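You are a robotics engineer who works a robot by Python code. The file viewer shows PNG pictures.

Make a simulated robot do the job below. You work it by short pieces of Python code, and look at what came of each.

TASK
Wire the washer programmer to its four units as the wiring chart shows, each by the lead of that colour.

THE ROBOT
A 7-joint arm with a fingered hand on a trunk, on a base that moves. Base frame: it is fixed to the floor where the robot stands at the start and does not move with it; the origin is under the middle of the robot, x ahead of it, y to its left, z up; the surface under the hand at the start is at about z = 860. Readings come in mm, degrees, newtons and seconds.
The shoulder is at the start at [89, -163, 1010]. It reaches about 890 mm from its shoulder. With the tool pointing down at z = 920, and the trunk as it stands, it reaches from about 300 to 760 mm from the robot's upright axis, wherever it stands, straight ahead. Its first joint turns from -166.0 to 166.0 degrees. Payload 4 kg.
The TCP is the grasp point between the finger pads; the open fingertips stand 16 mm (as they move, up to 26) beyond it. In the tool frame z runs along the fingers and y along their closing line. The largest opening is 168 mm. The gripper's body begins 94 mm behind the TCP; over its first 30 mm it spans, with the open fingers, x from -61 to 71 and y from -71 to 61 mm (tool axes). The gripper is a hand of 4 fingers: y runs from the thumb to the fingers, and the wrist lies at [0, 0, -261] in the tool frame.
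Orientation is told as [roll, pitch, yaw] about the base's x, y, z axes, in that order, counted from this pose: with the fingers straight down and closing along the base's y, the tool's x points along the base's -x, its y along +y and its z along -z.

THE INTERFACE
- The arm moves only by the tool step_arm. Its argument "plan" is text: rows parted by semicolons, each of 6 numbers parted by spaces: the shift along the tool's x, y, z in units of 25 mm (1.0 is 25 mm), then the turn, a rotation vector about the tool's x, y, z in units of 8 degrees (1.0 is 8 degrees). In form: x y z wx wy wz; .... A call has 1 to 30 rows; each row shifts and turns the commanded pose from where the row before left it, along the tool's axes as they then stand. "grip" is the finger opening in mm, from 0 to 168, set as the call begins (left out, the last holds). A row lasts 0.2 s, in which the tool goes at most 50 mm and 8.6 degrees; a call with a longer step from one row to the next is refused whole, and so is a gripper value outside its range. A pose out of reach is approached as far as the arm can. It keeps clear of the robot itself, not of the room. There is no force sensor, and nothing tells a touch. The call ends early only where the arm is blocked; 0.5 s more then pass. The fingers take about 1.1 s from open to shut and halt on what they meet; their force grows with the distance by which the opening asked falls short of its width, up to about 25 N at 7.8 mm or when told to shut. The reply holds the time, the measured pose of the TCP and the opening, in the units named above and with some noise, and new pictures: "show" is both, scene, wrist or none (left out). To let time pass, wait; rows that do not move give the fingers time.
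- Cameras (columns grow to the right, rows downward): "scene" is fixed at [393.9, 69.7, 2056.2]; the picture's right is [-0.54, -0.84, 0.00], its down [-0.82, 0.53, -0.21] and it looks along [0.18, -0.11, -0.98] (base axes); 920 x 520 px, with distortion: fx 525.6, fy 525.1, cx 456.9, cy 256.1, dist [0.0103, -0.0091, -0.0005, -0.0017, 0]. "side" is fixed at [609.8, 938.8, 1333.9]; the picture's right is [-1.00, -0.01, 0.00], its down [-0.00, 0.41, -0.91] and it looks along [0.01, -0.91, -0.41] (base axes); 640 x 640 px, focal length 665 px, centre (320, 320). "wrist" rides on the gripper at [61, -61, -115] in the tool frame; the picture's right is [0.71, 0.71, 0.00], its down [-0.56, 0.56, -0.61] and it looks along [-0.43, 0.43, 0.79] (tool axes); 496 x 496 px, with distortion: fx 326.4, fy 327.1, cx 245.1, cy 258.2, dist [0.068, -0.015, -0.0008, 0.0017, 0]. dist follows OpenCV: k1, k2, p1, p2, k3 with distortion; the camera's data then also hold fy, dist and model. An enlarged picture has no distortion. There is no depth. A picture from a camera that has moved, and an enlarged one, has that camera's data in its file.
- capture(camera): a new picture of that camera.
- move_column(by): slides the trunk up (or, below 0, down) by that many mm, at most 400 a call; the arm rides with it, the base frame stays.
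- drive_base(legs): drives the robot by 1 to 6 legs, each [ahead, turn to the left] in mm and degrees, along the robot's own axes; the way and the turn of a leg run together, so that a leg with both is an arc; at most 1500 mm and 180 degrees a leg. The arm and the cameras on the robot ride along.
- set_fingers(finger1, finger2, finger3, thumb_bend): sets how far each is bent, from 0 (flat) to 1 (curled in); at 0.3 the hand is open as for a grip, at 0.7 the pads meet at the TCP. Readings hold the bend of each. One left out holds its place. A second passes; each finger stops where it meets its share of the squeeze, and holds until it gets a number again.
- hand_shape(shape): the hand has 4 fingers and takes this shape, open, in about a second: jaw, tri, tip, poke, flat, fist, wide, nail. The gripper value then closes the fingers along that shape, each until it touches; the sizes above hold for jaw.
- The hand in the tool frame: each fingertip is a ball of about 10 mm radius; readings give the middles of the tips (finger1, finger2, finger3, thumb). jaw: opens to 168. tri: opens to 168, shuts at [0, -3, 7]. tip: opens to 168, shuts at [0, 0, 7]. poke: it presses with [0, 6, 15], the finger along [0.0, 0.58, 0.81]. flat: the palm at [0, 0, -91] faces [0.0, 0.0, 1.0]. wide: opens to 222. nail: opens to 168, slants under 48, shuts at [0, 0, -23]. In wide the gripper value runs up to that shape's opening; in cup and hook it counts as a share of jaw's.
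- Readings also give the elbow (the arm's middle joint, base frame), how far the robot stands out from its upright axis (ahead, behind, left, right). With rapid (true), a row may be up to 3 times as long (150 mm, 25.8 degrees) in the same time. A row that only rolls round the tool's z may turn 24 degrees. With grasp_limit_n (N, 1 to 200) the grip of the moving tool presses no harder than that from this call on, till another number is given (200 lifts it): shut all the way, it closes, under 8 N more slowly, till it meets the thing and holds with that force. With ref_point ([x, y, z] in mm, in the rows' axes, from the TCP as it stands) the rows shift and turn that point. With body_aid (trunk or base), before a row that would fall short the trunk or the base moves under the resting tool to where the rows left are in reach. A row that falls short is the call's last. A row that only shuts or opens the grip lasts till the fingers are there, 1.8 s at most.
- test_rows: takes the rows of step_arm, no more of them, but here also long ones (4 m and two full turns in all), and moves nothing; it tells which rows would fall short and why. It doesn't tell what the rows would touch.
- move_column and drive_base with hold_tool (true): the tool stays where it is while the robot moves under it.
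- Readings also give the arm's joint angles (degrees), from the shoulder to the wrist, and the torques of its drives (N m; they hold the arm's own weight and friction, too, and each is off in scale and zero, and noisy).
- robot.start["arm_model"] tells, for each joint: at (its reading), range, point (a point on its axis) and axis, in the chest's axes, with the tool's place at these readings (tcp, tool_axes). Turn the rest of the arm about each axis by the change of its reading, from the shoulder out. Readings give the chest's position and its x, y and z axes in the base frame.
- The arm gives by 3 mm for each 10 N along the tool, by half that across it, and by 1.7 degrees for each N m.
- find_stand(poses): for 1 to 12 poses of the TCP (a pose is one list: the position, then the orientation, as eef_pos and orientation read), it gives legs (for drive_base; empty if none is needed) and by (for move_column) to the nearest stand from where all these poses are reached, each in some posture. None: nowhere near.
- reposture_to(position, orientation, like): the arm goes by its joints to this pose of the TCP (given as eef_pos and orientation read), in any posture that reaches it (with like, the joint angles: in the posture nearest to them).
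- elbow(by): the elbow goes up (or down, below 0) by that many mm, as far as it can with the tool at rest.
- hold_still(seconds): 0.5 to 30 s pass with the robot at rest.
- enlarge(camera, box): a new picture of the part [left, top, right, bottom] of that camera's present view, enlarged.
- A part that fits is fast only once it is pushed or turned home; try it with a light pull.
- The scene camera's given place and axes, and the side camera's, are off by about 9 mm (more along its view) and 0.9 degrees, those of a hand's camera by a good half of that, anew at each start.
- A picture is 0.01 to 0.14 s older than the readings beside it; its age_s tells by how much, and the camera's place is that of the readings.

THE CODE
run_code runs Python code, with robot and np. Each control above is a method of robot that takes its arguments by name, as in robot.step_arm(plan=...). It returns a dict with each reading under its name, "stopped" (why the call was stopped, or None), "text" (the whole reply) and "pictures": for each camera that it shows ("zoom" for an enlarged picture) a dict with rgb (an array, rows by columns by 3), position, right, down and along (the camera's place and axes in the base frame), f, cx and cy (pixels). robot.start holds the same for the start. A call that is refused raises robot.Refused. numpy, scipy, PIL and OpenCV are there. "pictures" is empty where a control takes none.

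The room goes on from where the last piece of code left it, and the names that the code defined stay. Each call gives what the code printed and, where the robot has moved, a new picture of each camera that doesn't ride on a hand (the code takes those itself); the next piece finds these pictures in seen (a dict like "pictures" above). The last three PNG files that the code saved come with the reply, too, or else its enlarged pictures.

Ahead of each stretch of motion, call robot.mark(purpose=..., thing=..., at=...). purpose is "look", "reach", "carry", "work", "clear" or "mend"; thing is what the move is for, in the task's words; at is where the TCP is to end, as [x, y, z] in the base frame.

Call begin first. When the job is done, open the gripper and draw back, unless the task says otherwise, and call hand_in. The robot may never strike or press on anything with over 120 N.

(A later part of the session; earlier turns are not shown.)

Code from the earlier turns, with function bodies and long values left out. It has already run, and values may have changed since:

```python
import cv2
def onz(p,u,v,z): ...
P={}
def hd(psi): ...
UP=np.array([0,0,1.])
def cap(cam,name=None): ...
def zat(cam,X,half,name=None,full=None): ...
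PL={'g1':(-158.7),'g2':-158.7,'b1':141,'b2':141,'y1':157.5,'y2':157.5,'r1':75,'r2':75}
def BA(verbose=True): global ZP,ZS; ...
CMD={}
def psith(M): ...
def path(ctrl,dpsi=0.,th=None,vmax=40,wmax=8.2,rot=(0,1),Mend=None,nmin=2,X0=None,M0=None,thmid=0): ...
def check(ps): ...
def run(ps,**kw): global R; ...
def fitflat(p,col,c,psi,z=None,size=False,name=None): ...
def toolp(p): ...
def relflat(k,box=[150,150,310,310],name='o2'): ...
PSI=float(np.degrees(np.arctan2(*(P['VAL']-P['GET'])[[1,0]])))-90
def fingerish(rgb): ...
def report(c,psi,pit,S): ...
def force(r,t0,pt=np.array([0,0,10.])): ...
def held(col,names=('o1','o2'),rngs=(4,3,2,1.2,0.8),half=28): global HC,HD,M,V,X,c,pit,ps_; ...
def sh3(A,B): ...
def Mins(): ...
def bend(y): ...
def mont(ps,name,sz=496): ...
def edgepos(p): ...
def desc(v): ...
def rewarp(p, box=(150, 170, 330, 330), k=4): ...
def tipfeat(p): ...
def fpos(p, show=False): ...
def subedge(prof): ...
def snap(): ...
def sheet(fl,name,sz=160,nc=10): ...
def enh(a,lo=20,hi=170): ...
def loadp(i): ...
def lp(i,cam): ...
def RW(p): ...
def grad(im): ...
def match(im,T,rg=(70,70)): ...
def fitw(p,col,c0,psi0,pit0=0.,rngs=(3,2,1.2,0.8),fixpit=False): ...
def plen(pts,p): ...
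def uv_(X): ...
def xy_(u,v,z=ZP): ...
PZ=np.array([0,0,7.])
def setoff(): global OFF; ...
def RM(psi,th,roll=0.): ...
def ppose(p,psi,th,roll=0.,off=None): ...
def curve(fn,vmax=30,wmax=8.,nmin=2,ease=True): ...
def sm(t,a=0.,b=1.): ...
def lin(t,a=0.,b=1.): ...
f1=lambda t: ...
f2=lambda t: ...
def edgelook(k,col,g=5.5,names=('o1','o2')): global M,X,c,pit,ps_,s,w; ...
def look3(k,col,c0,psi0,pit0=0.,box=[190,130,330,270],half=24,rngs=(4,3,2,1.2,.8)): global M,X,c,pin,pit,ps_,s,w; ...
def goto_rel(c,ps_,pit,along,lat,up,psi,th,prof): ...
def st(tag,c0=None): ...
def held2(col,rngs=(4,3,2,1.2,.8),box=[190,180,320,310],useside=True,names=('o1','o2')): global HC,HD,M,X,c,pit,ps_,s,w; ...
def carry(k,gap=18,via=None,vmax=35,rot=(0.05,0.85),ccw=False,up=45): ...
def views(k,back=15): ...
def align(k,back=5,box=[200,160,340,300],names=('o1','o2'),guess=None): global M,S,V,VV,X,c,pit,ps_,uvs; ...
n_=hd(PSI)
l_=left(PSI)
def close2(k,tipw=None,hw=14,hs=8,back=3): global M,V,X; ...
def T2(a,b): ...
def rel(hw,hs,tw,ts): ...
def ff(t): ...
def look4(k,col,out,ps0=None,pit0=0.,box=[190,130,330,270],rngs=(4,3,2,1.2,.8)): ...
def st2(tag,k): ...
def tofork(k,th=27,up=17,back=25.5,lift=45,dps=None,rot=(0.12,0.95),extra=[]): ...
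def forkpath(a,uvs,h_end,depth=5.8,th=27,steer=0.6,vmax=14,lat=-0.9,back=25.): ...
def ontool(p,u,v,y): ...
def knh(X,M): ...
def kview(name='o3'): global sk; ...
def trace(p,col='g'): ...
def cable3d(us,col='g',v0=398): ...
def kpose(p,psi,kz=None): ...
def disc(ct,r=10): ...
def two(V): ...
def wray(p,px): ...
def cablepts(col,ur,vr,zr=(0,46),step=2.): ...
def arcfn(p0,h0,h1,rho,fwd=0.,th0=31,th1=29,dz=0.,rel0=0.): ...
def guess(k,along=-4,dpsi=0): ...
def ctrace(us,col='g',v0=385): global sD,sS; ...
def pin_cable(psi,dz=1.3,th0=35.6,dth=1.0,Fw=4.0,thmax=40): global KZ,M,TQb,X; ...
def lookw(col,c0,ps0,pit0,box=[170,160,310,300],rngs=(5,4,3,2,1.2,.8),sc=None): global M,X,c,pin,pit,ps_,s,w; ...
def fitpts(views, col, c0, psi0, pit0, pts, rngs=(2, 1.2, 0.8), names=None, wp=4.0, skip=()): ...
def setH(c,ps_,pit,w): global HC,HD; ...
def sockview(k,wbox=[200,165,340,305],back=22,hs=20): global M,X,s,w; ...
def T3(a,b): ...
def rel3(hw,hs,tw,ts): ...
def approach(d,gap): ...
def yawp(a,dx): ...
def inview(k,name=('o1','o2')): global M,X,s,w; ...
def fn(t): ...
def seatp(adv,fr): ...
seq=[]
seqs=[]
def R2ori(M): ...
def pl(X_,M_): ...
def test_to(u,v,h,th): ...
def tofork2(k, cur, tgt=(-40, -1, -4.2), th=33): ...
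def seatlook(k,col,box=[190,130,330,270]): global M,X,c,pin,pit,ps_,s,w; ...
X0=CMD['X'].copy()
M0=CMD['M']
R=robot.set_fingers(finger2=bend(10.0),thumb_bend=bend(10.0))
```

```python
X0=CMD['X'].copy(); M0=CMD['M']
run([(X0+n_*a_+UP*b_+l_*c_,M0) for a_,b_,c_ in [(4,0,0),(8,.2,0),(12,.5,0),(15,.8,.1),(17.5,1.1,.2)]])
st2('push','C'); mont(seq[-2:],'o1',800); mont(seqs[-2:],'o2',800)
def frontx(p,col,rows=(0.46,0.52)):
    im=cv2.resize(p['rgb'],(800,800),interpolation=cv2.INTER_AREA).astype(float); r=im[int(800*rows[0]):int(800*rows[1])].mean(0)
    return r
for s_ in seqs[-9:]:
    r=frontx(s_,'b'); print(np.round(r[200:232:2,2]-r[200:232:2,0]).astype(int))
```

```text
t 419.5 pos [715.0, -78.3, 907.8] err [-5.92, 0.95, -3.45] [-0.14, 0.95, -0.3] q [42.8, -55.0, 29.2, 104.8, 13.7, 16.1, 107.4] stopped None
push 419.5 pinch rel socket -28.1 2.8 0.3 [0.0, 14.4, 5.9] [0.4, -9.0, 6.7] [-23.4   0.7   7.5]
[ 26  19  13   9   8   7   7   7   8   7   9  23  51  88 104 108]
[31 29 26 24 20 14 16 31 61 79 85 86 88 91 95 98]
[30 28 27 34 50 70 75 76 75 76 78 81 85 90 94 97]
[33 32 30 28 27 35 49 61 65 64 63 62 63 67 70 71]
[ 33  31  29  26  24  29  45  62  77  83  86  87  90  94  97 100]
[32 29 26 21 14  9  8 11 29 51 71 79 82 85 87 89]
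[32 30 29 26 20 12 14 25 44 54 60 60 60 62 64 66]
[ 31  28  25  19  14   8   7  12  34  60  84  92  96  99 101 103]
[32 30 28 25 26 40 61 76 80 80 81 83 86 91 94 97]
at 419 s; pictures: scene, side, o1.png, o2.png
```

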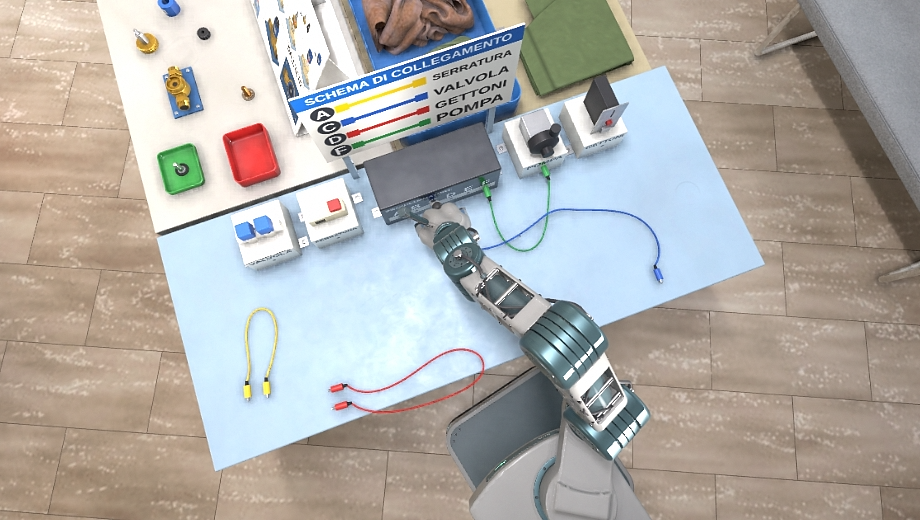

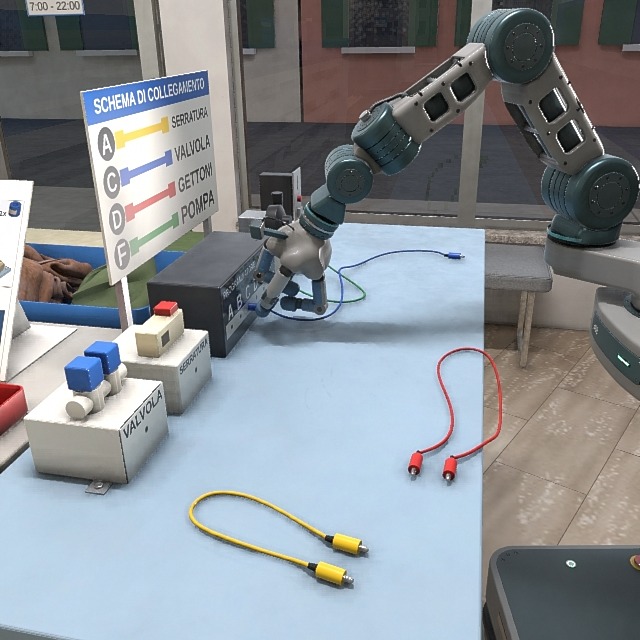

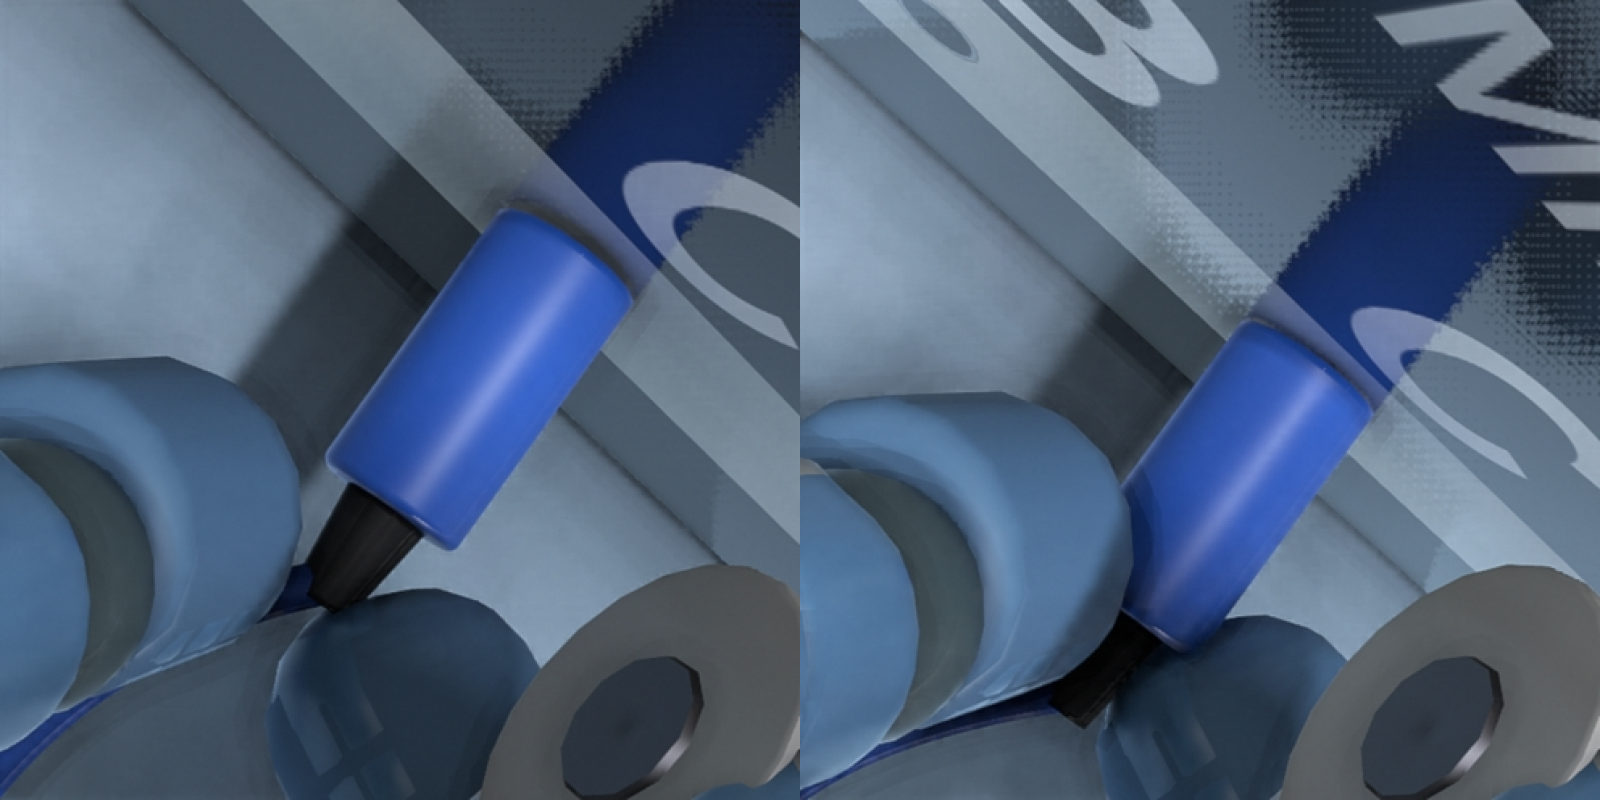

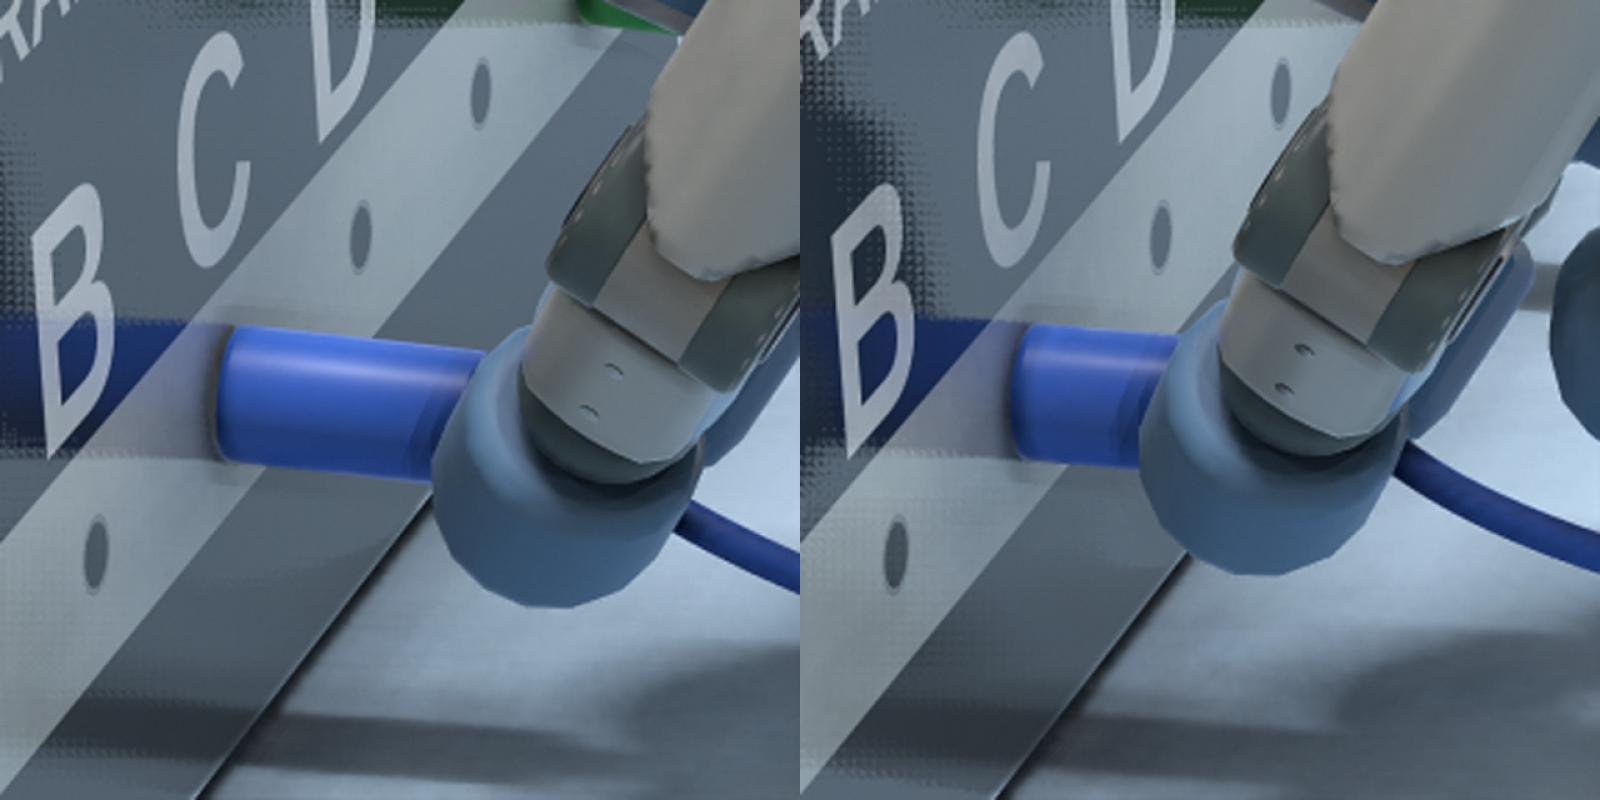

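```python
robot.mark(purpose='clear',thing='blue plug in socket C',at=(CMD['X']-n_*14).round().tolist())
X0=CMD['X'].copy(); M0=CMD['M']
run([(X0-n_*7-UP*.5,M0),(X0-n_*14-UP*1,M0)])
R=robot.set_fingers(finger2=bend(19),thumb_bend=bend(19))
st2('open','C'); mont([seq[-1],seqs[-1]],'o1',800); print(np.round(frontx(seqs[-1],'b')[200:232:2,2]-frontx(seqs[-1],'b')[200:232:2,0]).astype(int))
zb=zat('scene',xy_(170,400,870),90,'o2'); zb=zat('scene',xy_(80,240,870),40)
im=zb['rgb'].astype(int); m=(im[...,2]-im[...,0]>90); m=cv2.erode(m.astype('uint8'),np.ones((15,15)))>0; yy,xx=np.nonzero(m); c0=onz(zb,xx.mean(),yy.mean(),ZP); print(c0)
a=fitflat(zb,'b',np.array(c0),155,name='o3'); print(a,uv_(a[0]))
```

```text
t 420.5 pos [708.8, -79.9, 907.7] err [1.56, -3.66, -2.55] [-0.22, 0.15, -0.45] q [43.4, -56.4, 27.8, 107.5, 14.2, 14.1, 108.4] stopped None
open 421.4 pinch rel socket -35.0 0.7 -1.3 [-0.3, 20.1, 7.1] [0.4, -20.3, 6.4] [ 2.4  0.7 -1.1]
[ 31  30  27  25  29  47  67  80  85  85  86  89  93  98 101 104]
[ 328.8  -434.3   869.27]
(array([ 330.47, -435.36,  869.27]), np.float64(165.0130941645189), array([ 6.75, 25.6 ]), 40, 0.00017912579866205747) [ 55.94 244.08]
at 421 s; pictures: scene, side, o1.png, o2.png, o3.png
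```

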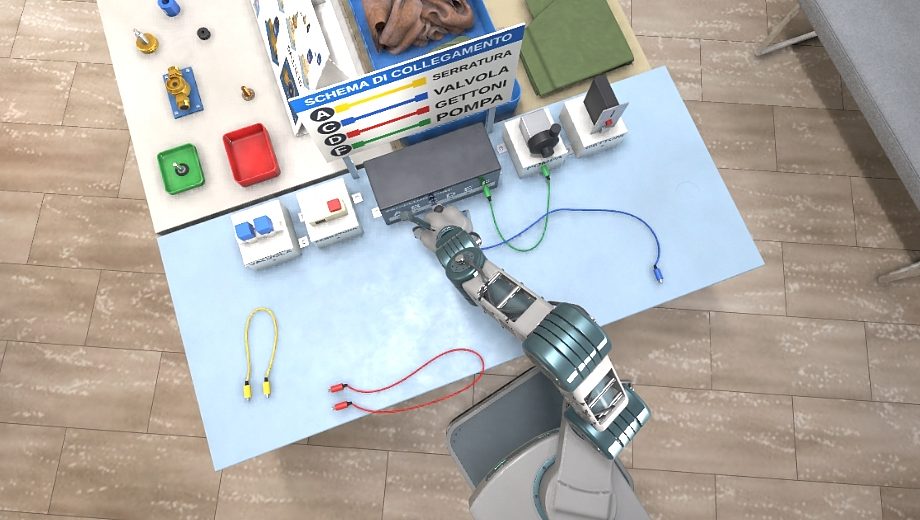

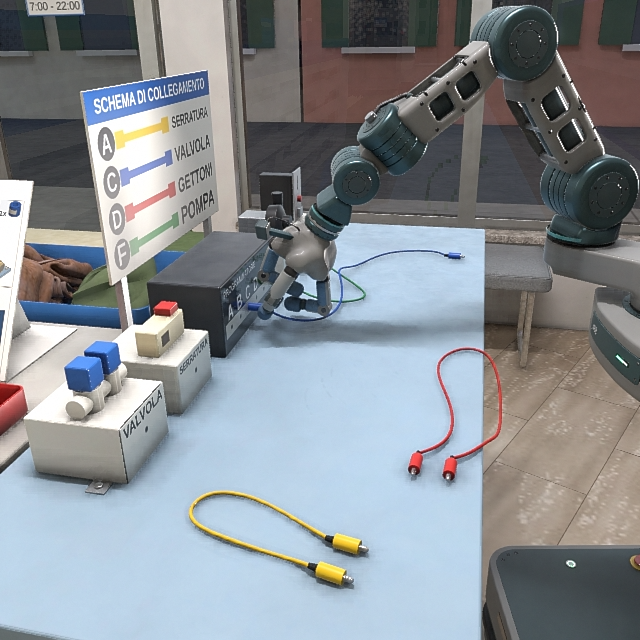

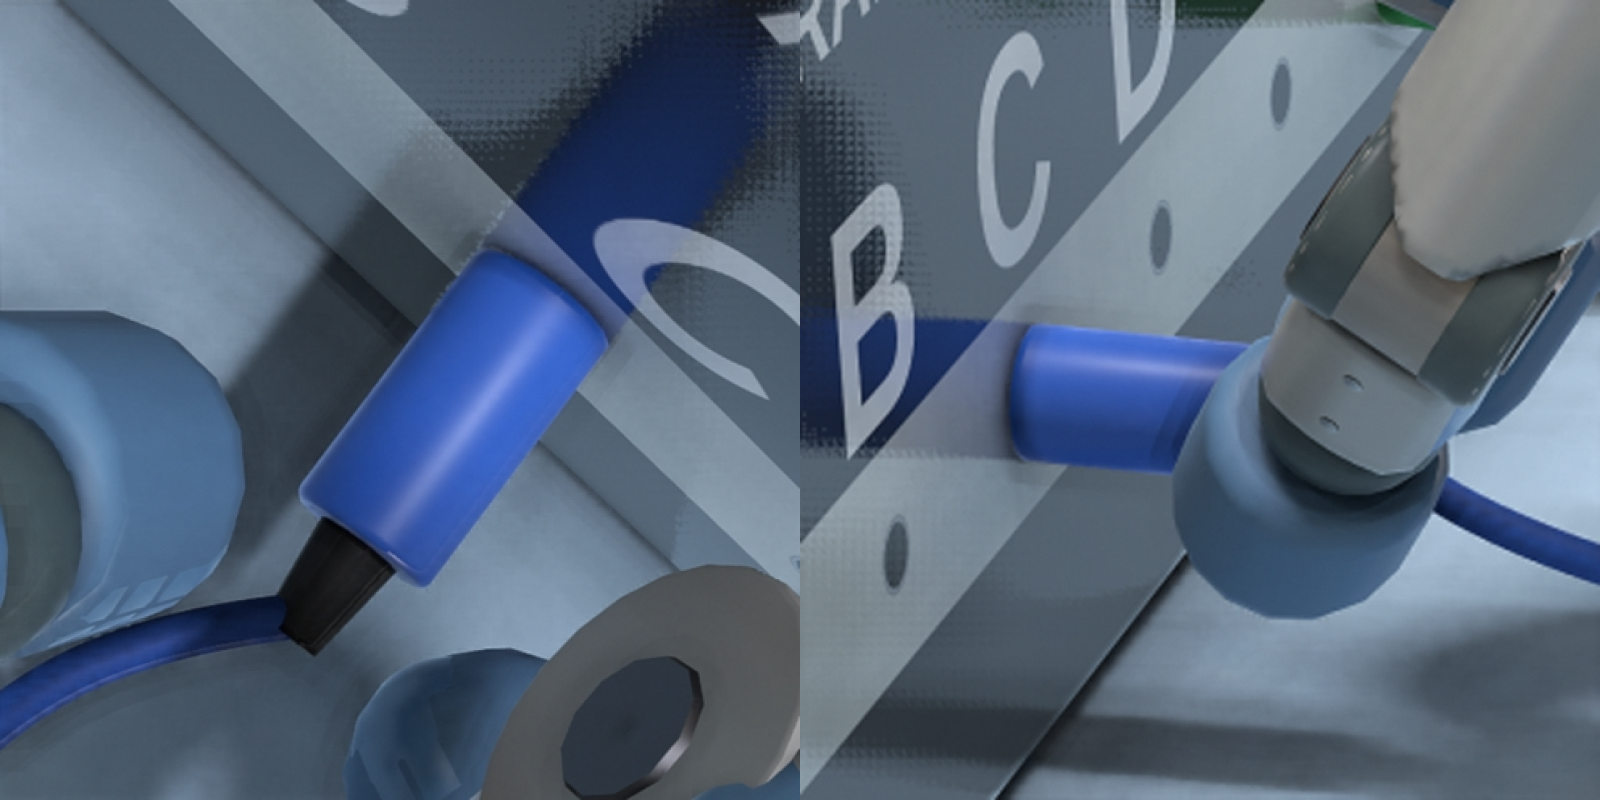

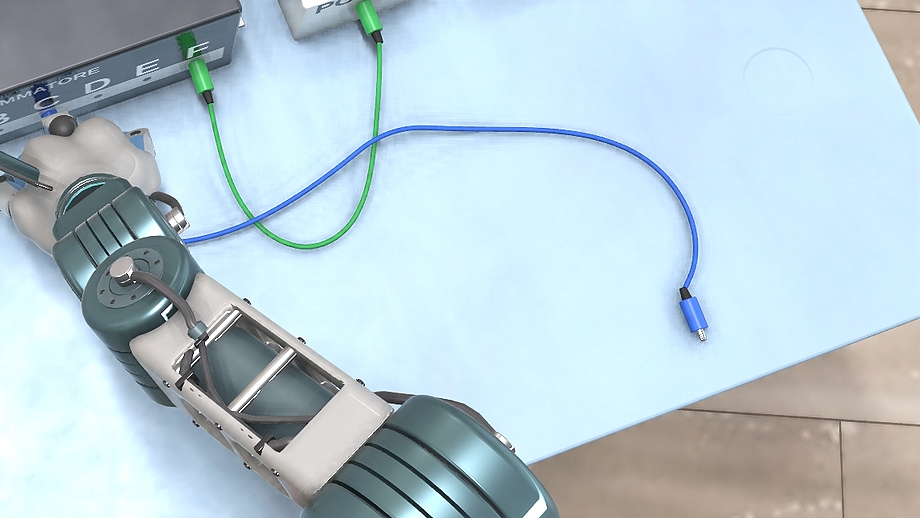

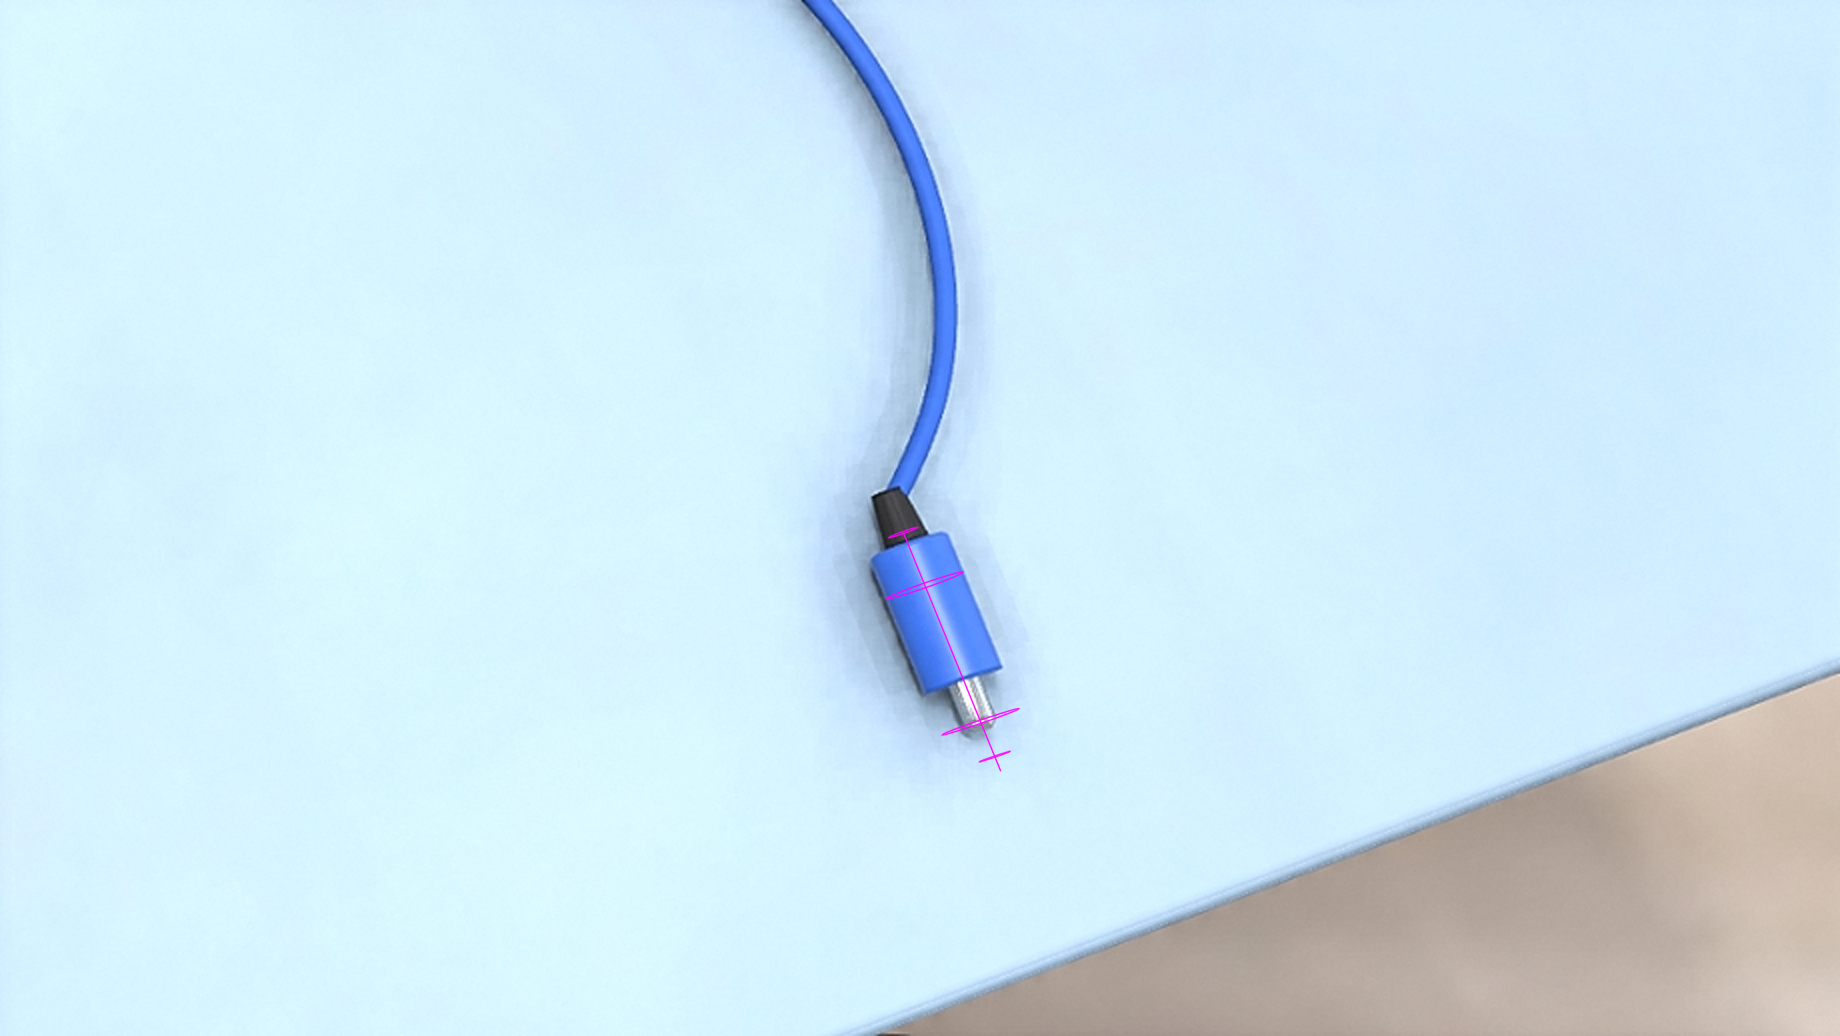

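```python
a=fitflat(zb,'b',a[0]-hd(165)*8,165,name='o3'); print(a,uv_(a[0])); P['b2'],PL['b2']=a[0],a[1]
OFF=np.array([0.2,1.1,-0.3])
ps=tofork('b2',th=29,up=17,back=24)
v0=uv_(a[0])[1]
q=[ppose(xy_(u,v0+2,ZP+6),167,29) for u in (70,45,20)]+[ppose(xy_(-13,v0+2,ZP-4),166,24)]
print(len(ps),check(ps+q).split('\n')[0])
for X_,M_ in ps[::2]:
    print(np.round(uv_(X_+M_@PZ)),(X_+M_@PZ)[2].round(0),np.round(psith(M_)),knh(X_,M_)[2].round(0),np.round(uv_(knh(X_,M_))))
```

```text
(array([ 338.04, -437.37,  869.27]), np.float64(164.97249862174738), array([ 6.75, 25.6 ]), 86, 0.005465841523121557) [ 63.76 243.75]
24 would fall short: row 16, 17, 18 (row 16: joint 5 at its end (1 is at the shoulder); short by 32.0 mm and 8.0 degrees; another posture of the arm reaches the last pose; with body_aid the robot looks for a place from which the rows are in reach)
[342. 674.] 921.0 [-12.  33.] 917.0 [248. 674.]
[329. 666.] 930.0 [ 3. 33.] 927.0 [239. 641.]
[313. 651.] 936.0 [19. 32.] 933.0 [233. 602.]
[292. 627.] 939.0 [35. 32.] 937.0 [229. 558.]
[268. 593.] 941.0 [51. 32.] 939.0 [227. 509.]
[241. 549.] 941.0 [67. 31.] 940.0 [224. 457.]
[211. 497.] 939.0 [83. 31.] 938.0 [221. 404.]
[181. 441.] 935.0 [99. 30.] 935.0 [216. 354.]
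[152. 383.] 929.0 [116.  30.] 930.0 [209. 309.]
[125. 328.] 921.0 [132.  30.] 922.0 [201. 273.]
[104. 282.] 910.0 [148.  29.] 912.0 [192. 250.]
[ 91. 251.] 897.0 [164.  29.] 900.0 [184. 245.]
at 421 s; pictures: scene, side, o3.png
```

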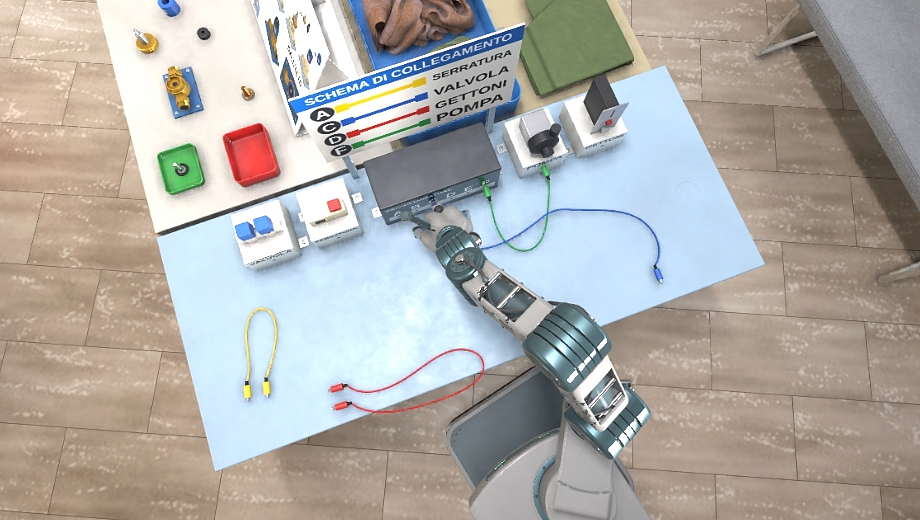

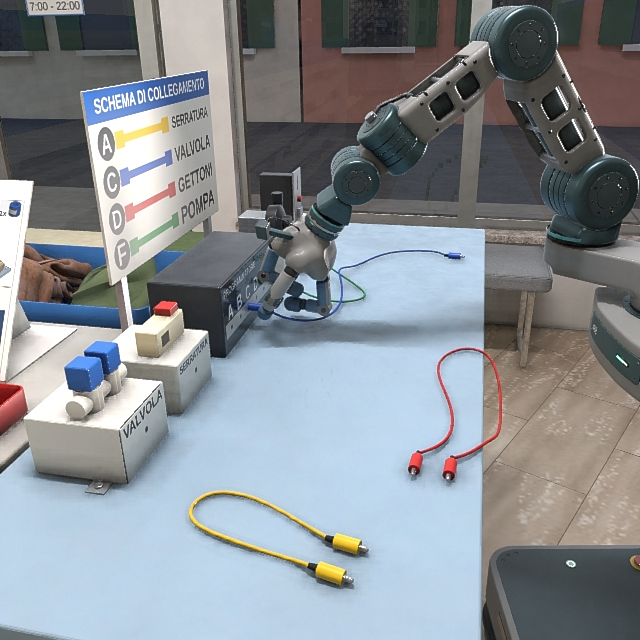

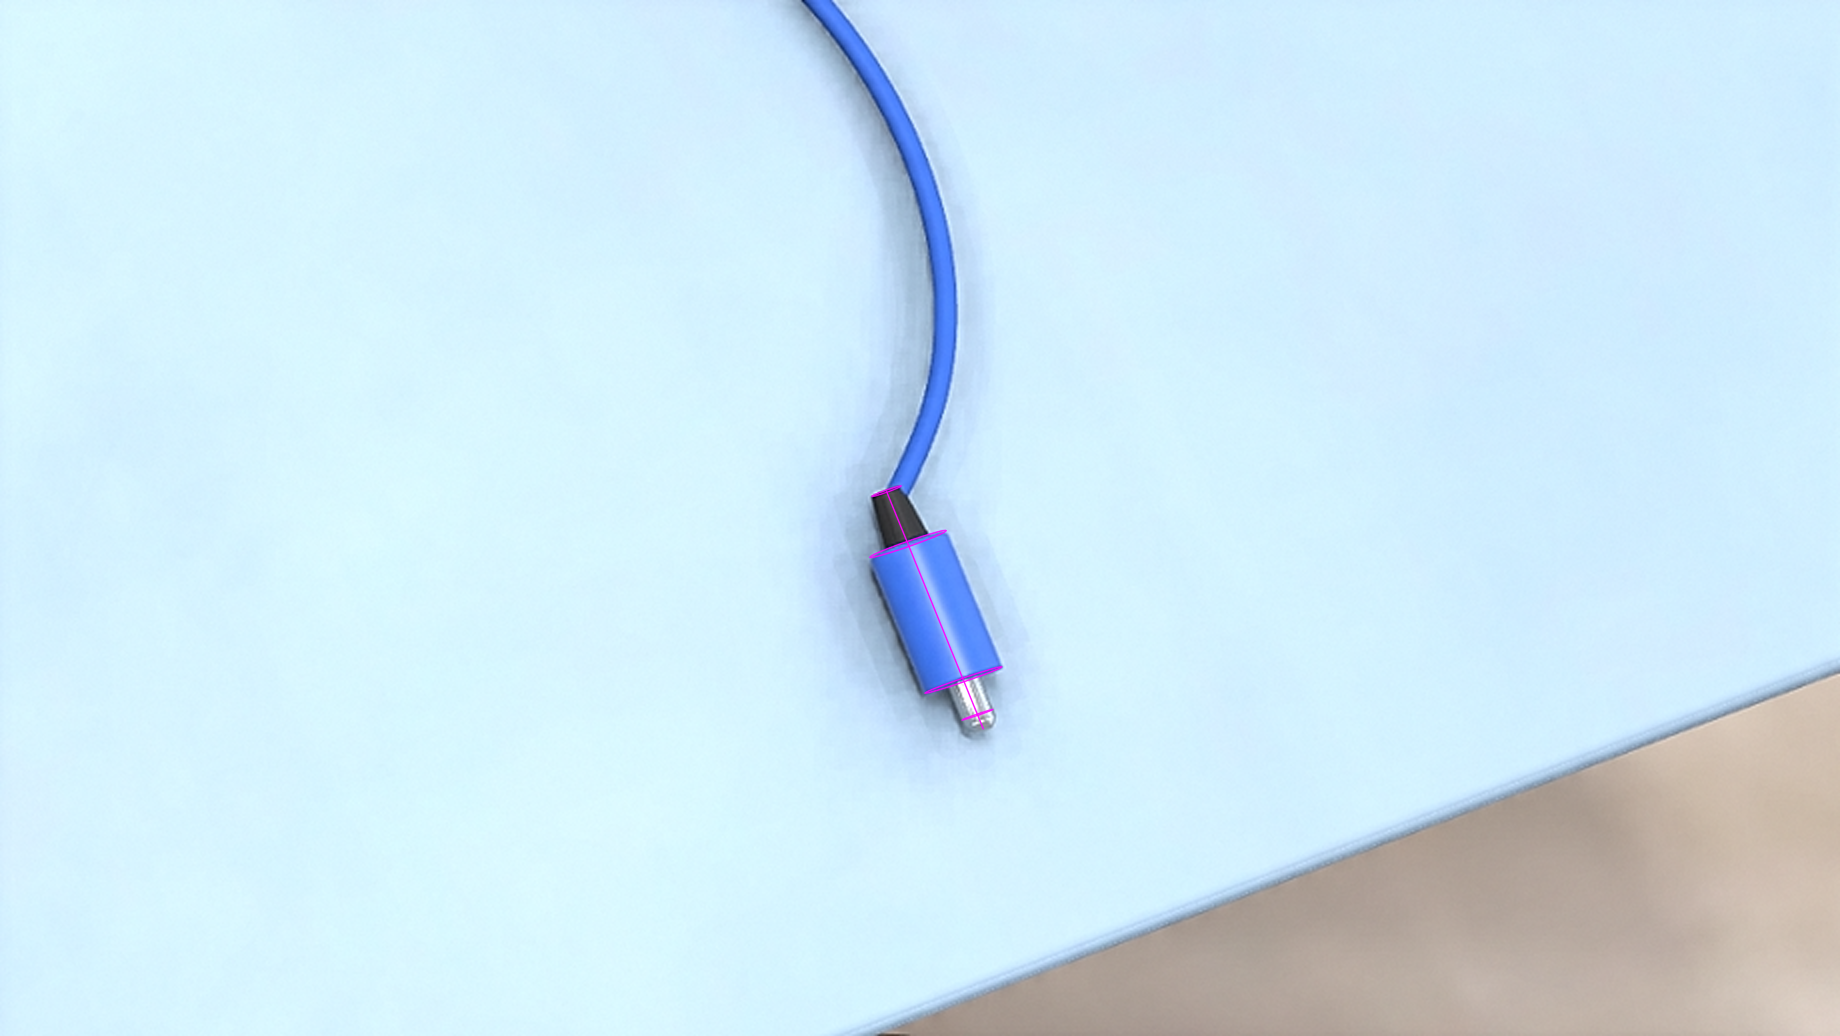

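```python
def tofork3(k,th=29,up=17,back=24,lift=45,dps=None,rot=(0.12,0.95),extra=[],thmid=0):
    Xe,Me=ppose(P[k]-hd(PL[k])*back+UP*up,PL[k],th); X0=CMD['X']; p0=psith(CMD['M'])[0]
    if dps is None: dps=(PL[k]-p0)%360
    return path([X0-n_*12+UP*lift,X0-n_*70+UP*lift]+extra+[Xe+UP*55,Xe],dpsi=dps,th=th,vmax=42,rot=rot,thmid=thmid)
for tm in (-8,-15,-22,-28):
    ps=tofork3('b2',thmid=tm); t=check(ps+q); print(tm,len(ps),t.split('\n')[0])
```

```text
-8 24 every row is in reach
-15 24 every row is in reach
-22 25 every row is in reach
-28 25 every row is in reach
at 421 s; pictures: scene, side
```

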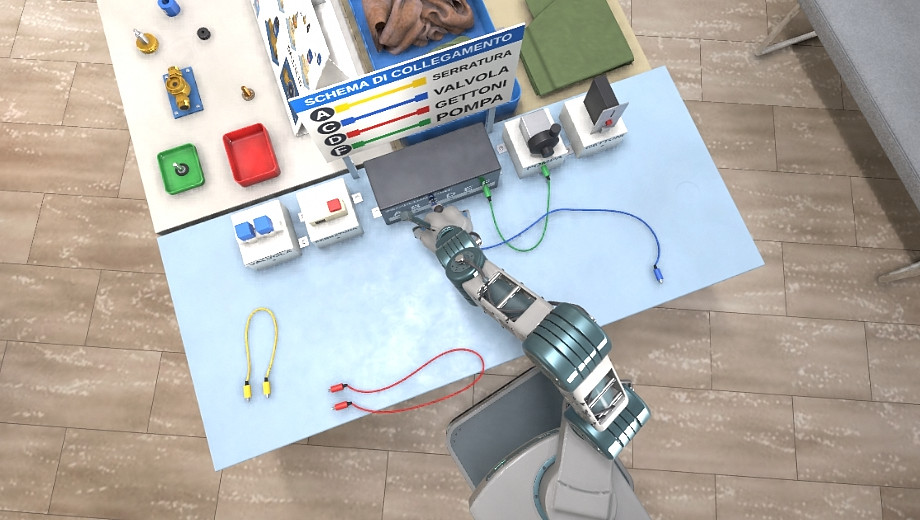

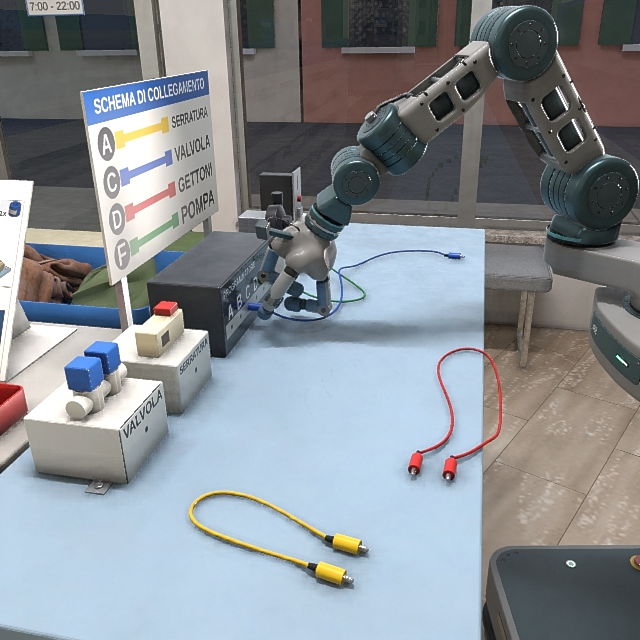

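```python
ps=tofork3('b2',thmid=-15)
robot.mark(purpose='reach',thing='second plug of the blue lead',at=ps[-1][0].round().tolist())
run(ps,grasp_limit_n=15)
R=robot.set_fingers(finger2=bend(11.5),thumb_bend=bend(11.3)); TQb=np.array(R['joint torques'])
a,d=relflat('b2',name='o1'); X,M=toolp(cap('wrist')); print('OFF',CMD['X']-X)
mont([zat('side',P['F']-n_*15,12),zat('side',P['POM']-n_*15,12)],'o2',800)
```

```text
t 426.7 pos [363.3, -442.7, 889.9] err [-1.4, 0.67, -2.2] [-0.0, -0.0, -0.37] q [78.1, -29.8, 65.1, 45.0, -72.9, 106.1, -47.4] stopped None
b2 [ 338.19 -439.15  869.27] 164.7 (77, 0.03516108437729388) pinch rel: along -22.9 left -2.1 up 15.1 psi tool 164.5 tcp [ 364.14 -444.13  890.46]
OFF [0.56 0.75 1.63]
at 428 s; pictures: scene, side, o1.png, o2.png
```

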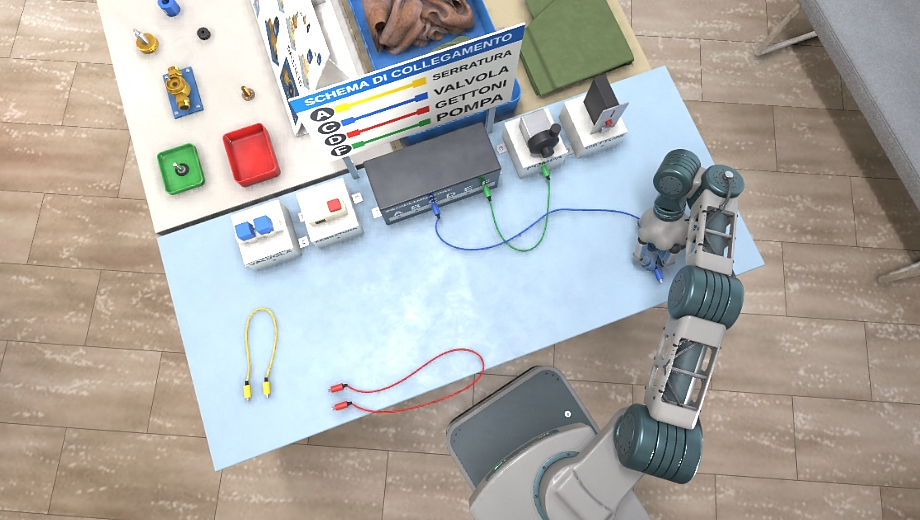

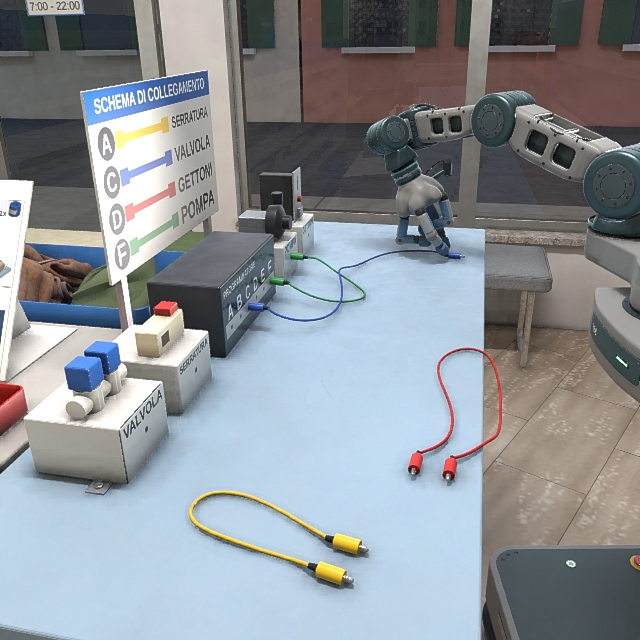

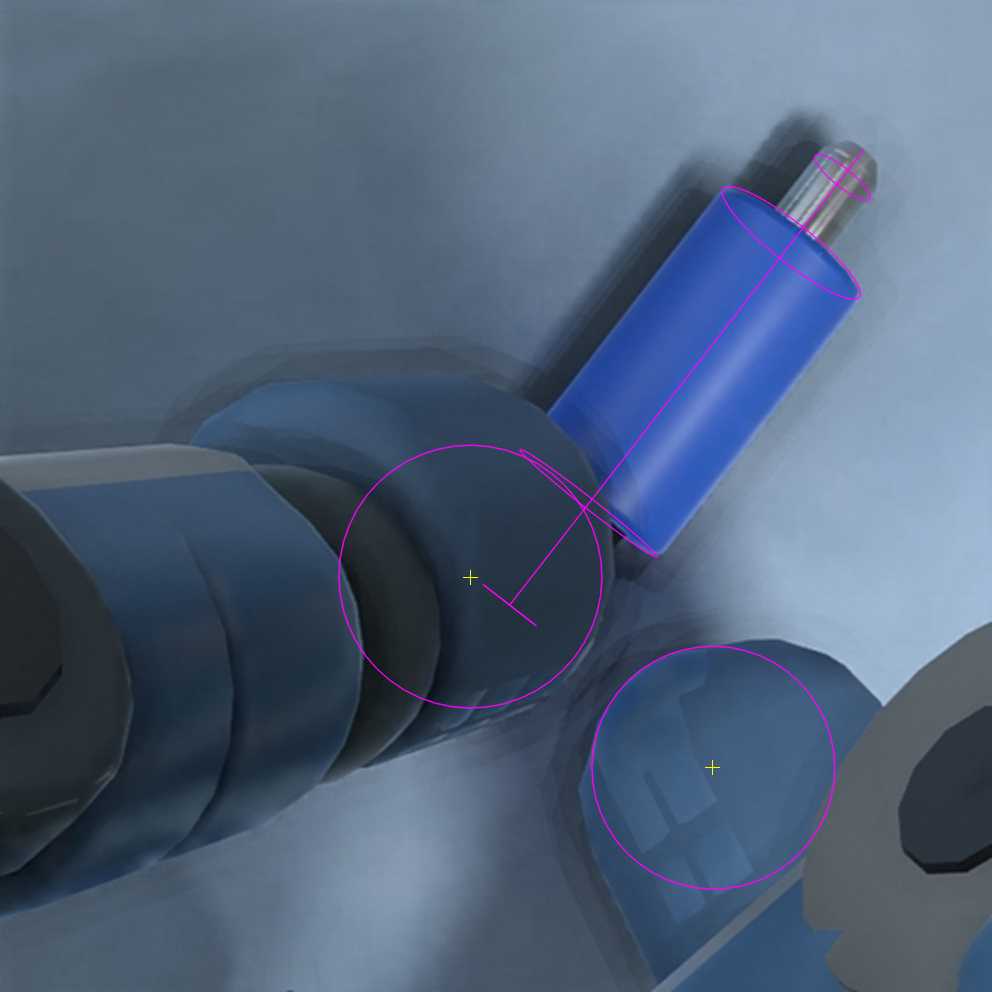

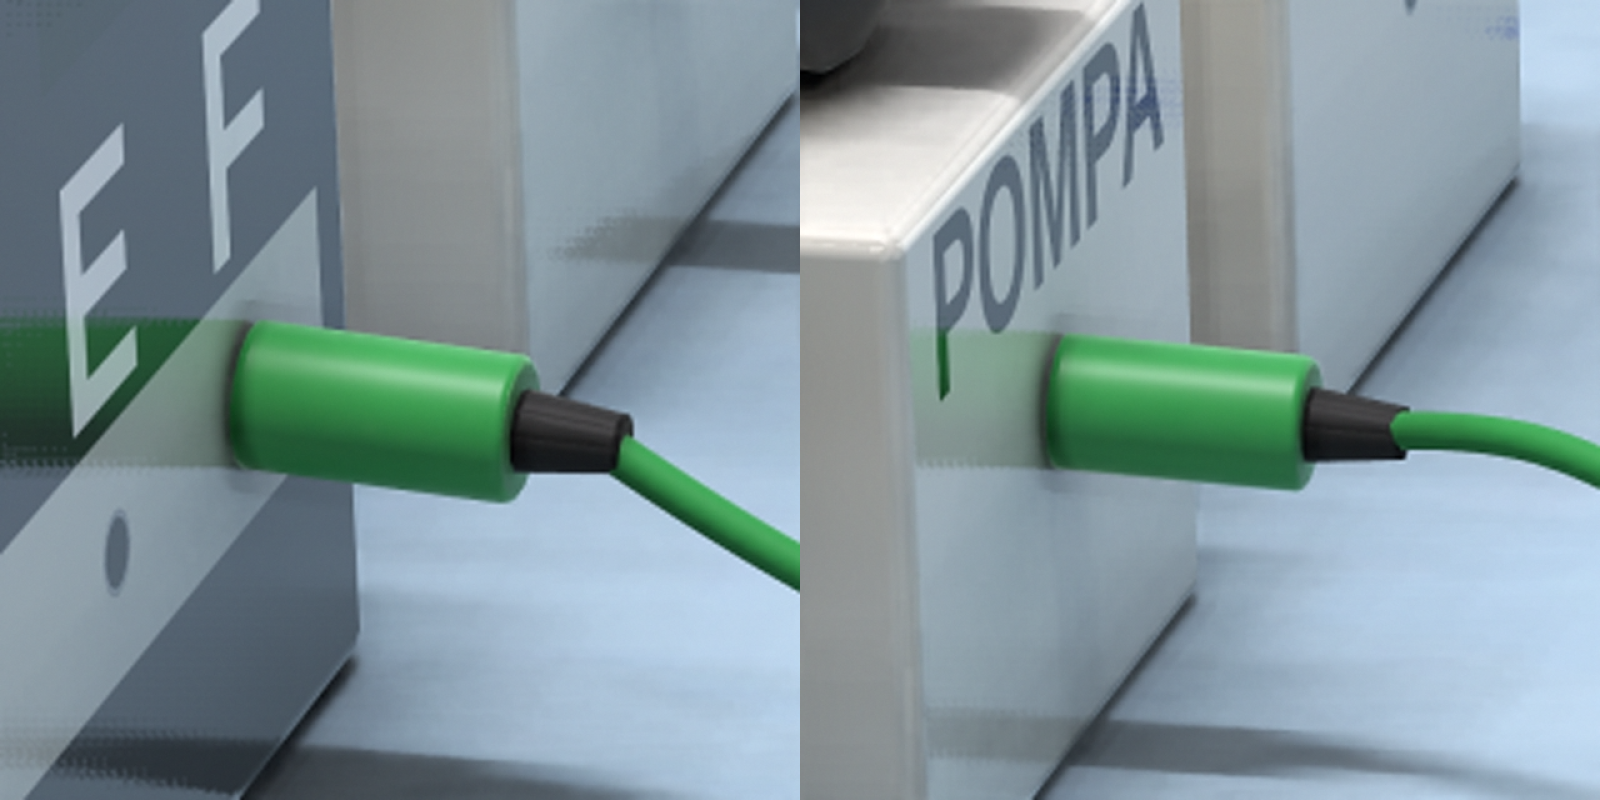

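```python
OFF=np.array([0.5,0.9,1.2]); v0=uv_(a[0])[1]
ps,p0=forkpath(a,[25,(40,v0+2),(9,v0+2)],168,depth=6.2,th=29,back=22.5)
print(len(ps),check(ps+[ppose(xy_(-13,v0+2,ZP-4),166,23)]).split('\n')[0])
robot.mark(purpose='work',thing='second plug of the blue lead: slide it to the table edge to get a grip',at=ps[-1][0].round().tolist())
run(ps); print(force(R,TQb))
X,M=toolp(cap('wrist')); look3('b2','b',X+M@PZ+hd(166)*18-UP*7,165,-4,box=[180,150,330,300])
```

```text
9 every row is in reach
t 429.9 pos [288.5, -425.7, 881.6] err [0.06, -0.6, -1.2] [-0.28, 0.37, -0.53] q [110.5, -65.3, 66.1, 43.5, -70.5, 106.4, -49.1] stopped None
[0.5 0.1 0.9]
edges [('wrist', 'body', 2), ('wrist', 'boot', 0), ('side', 'body', 46), ('side', 'boot', 0)] med res 0.04 rp 6.64
c [ 272.77 -422.71  870.84] uv [ -3.14 243.99] psi 140.4 pit 18.1 pinch along -9.9 left -5.5 up 10.6 pinch uv [ 10.62 243.08] z 15.3 [-0.2, 11.2, 7.0] [0.0, -10.0, 6.9]
at 430 s; pictures: scene, side, o1.png, o2.png
```

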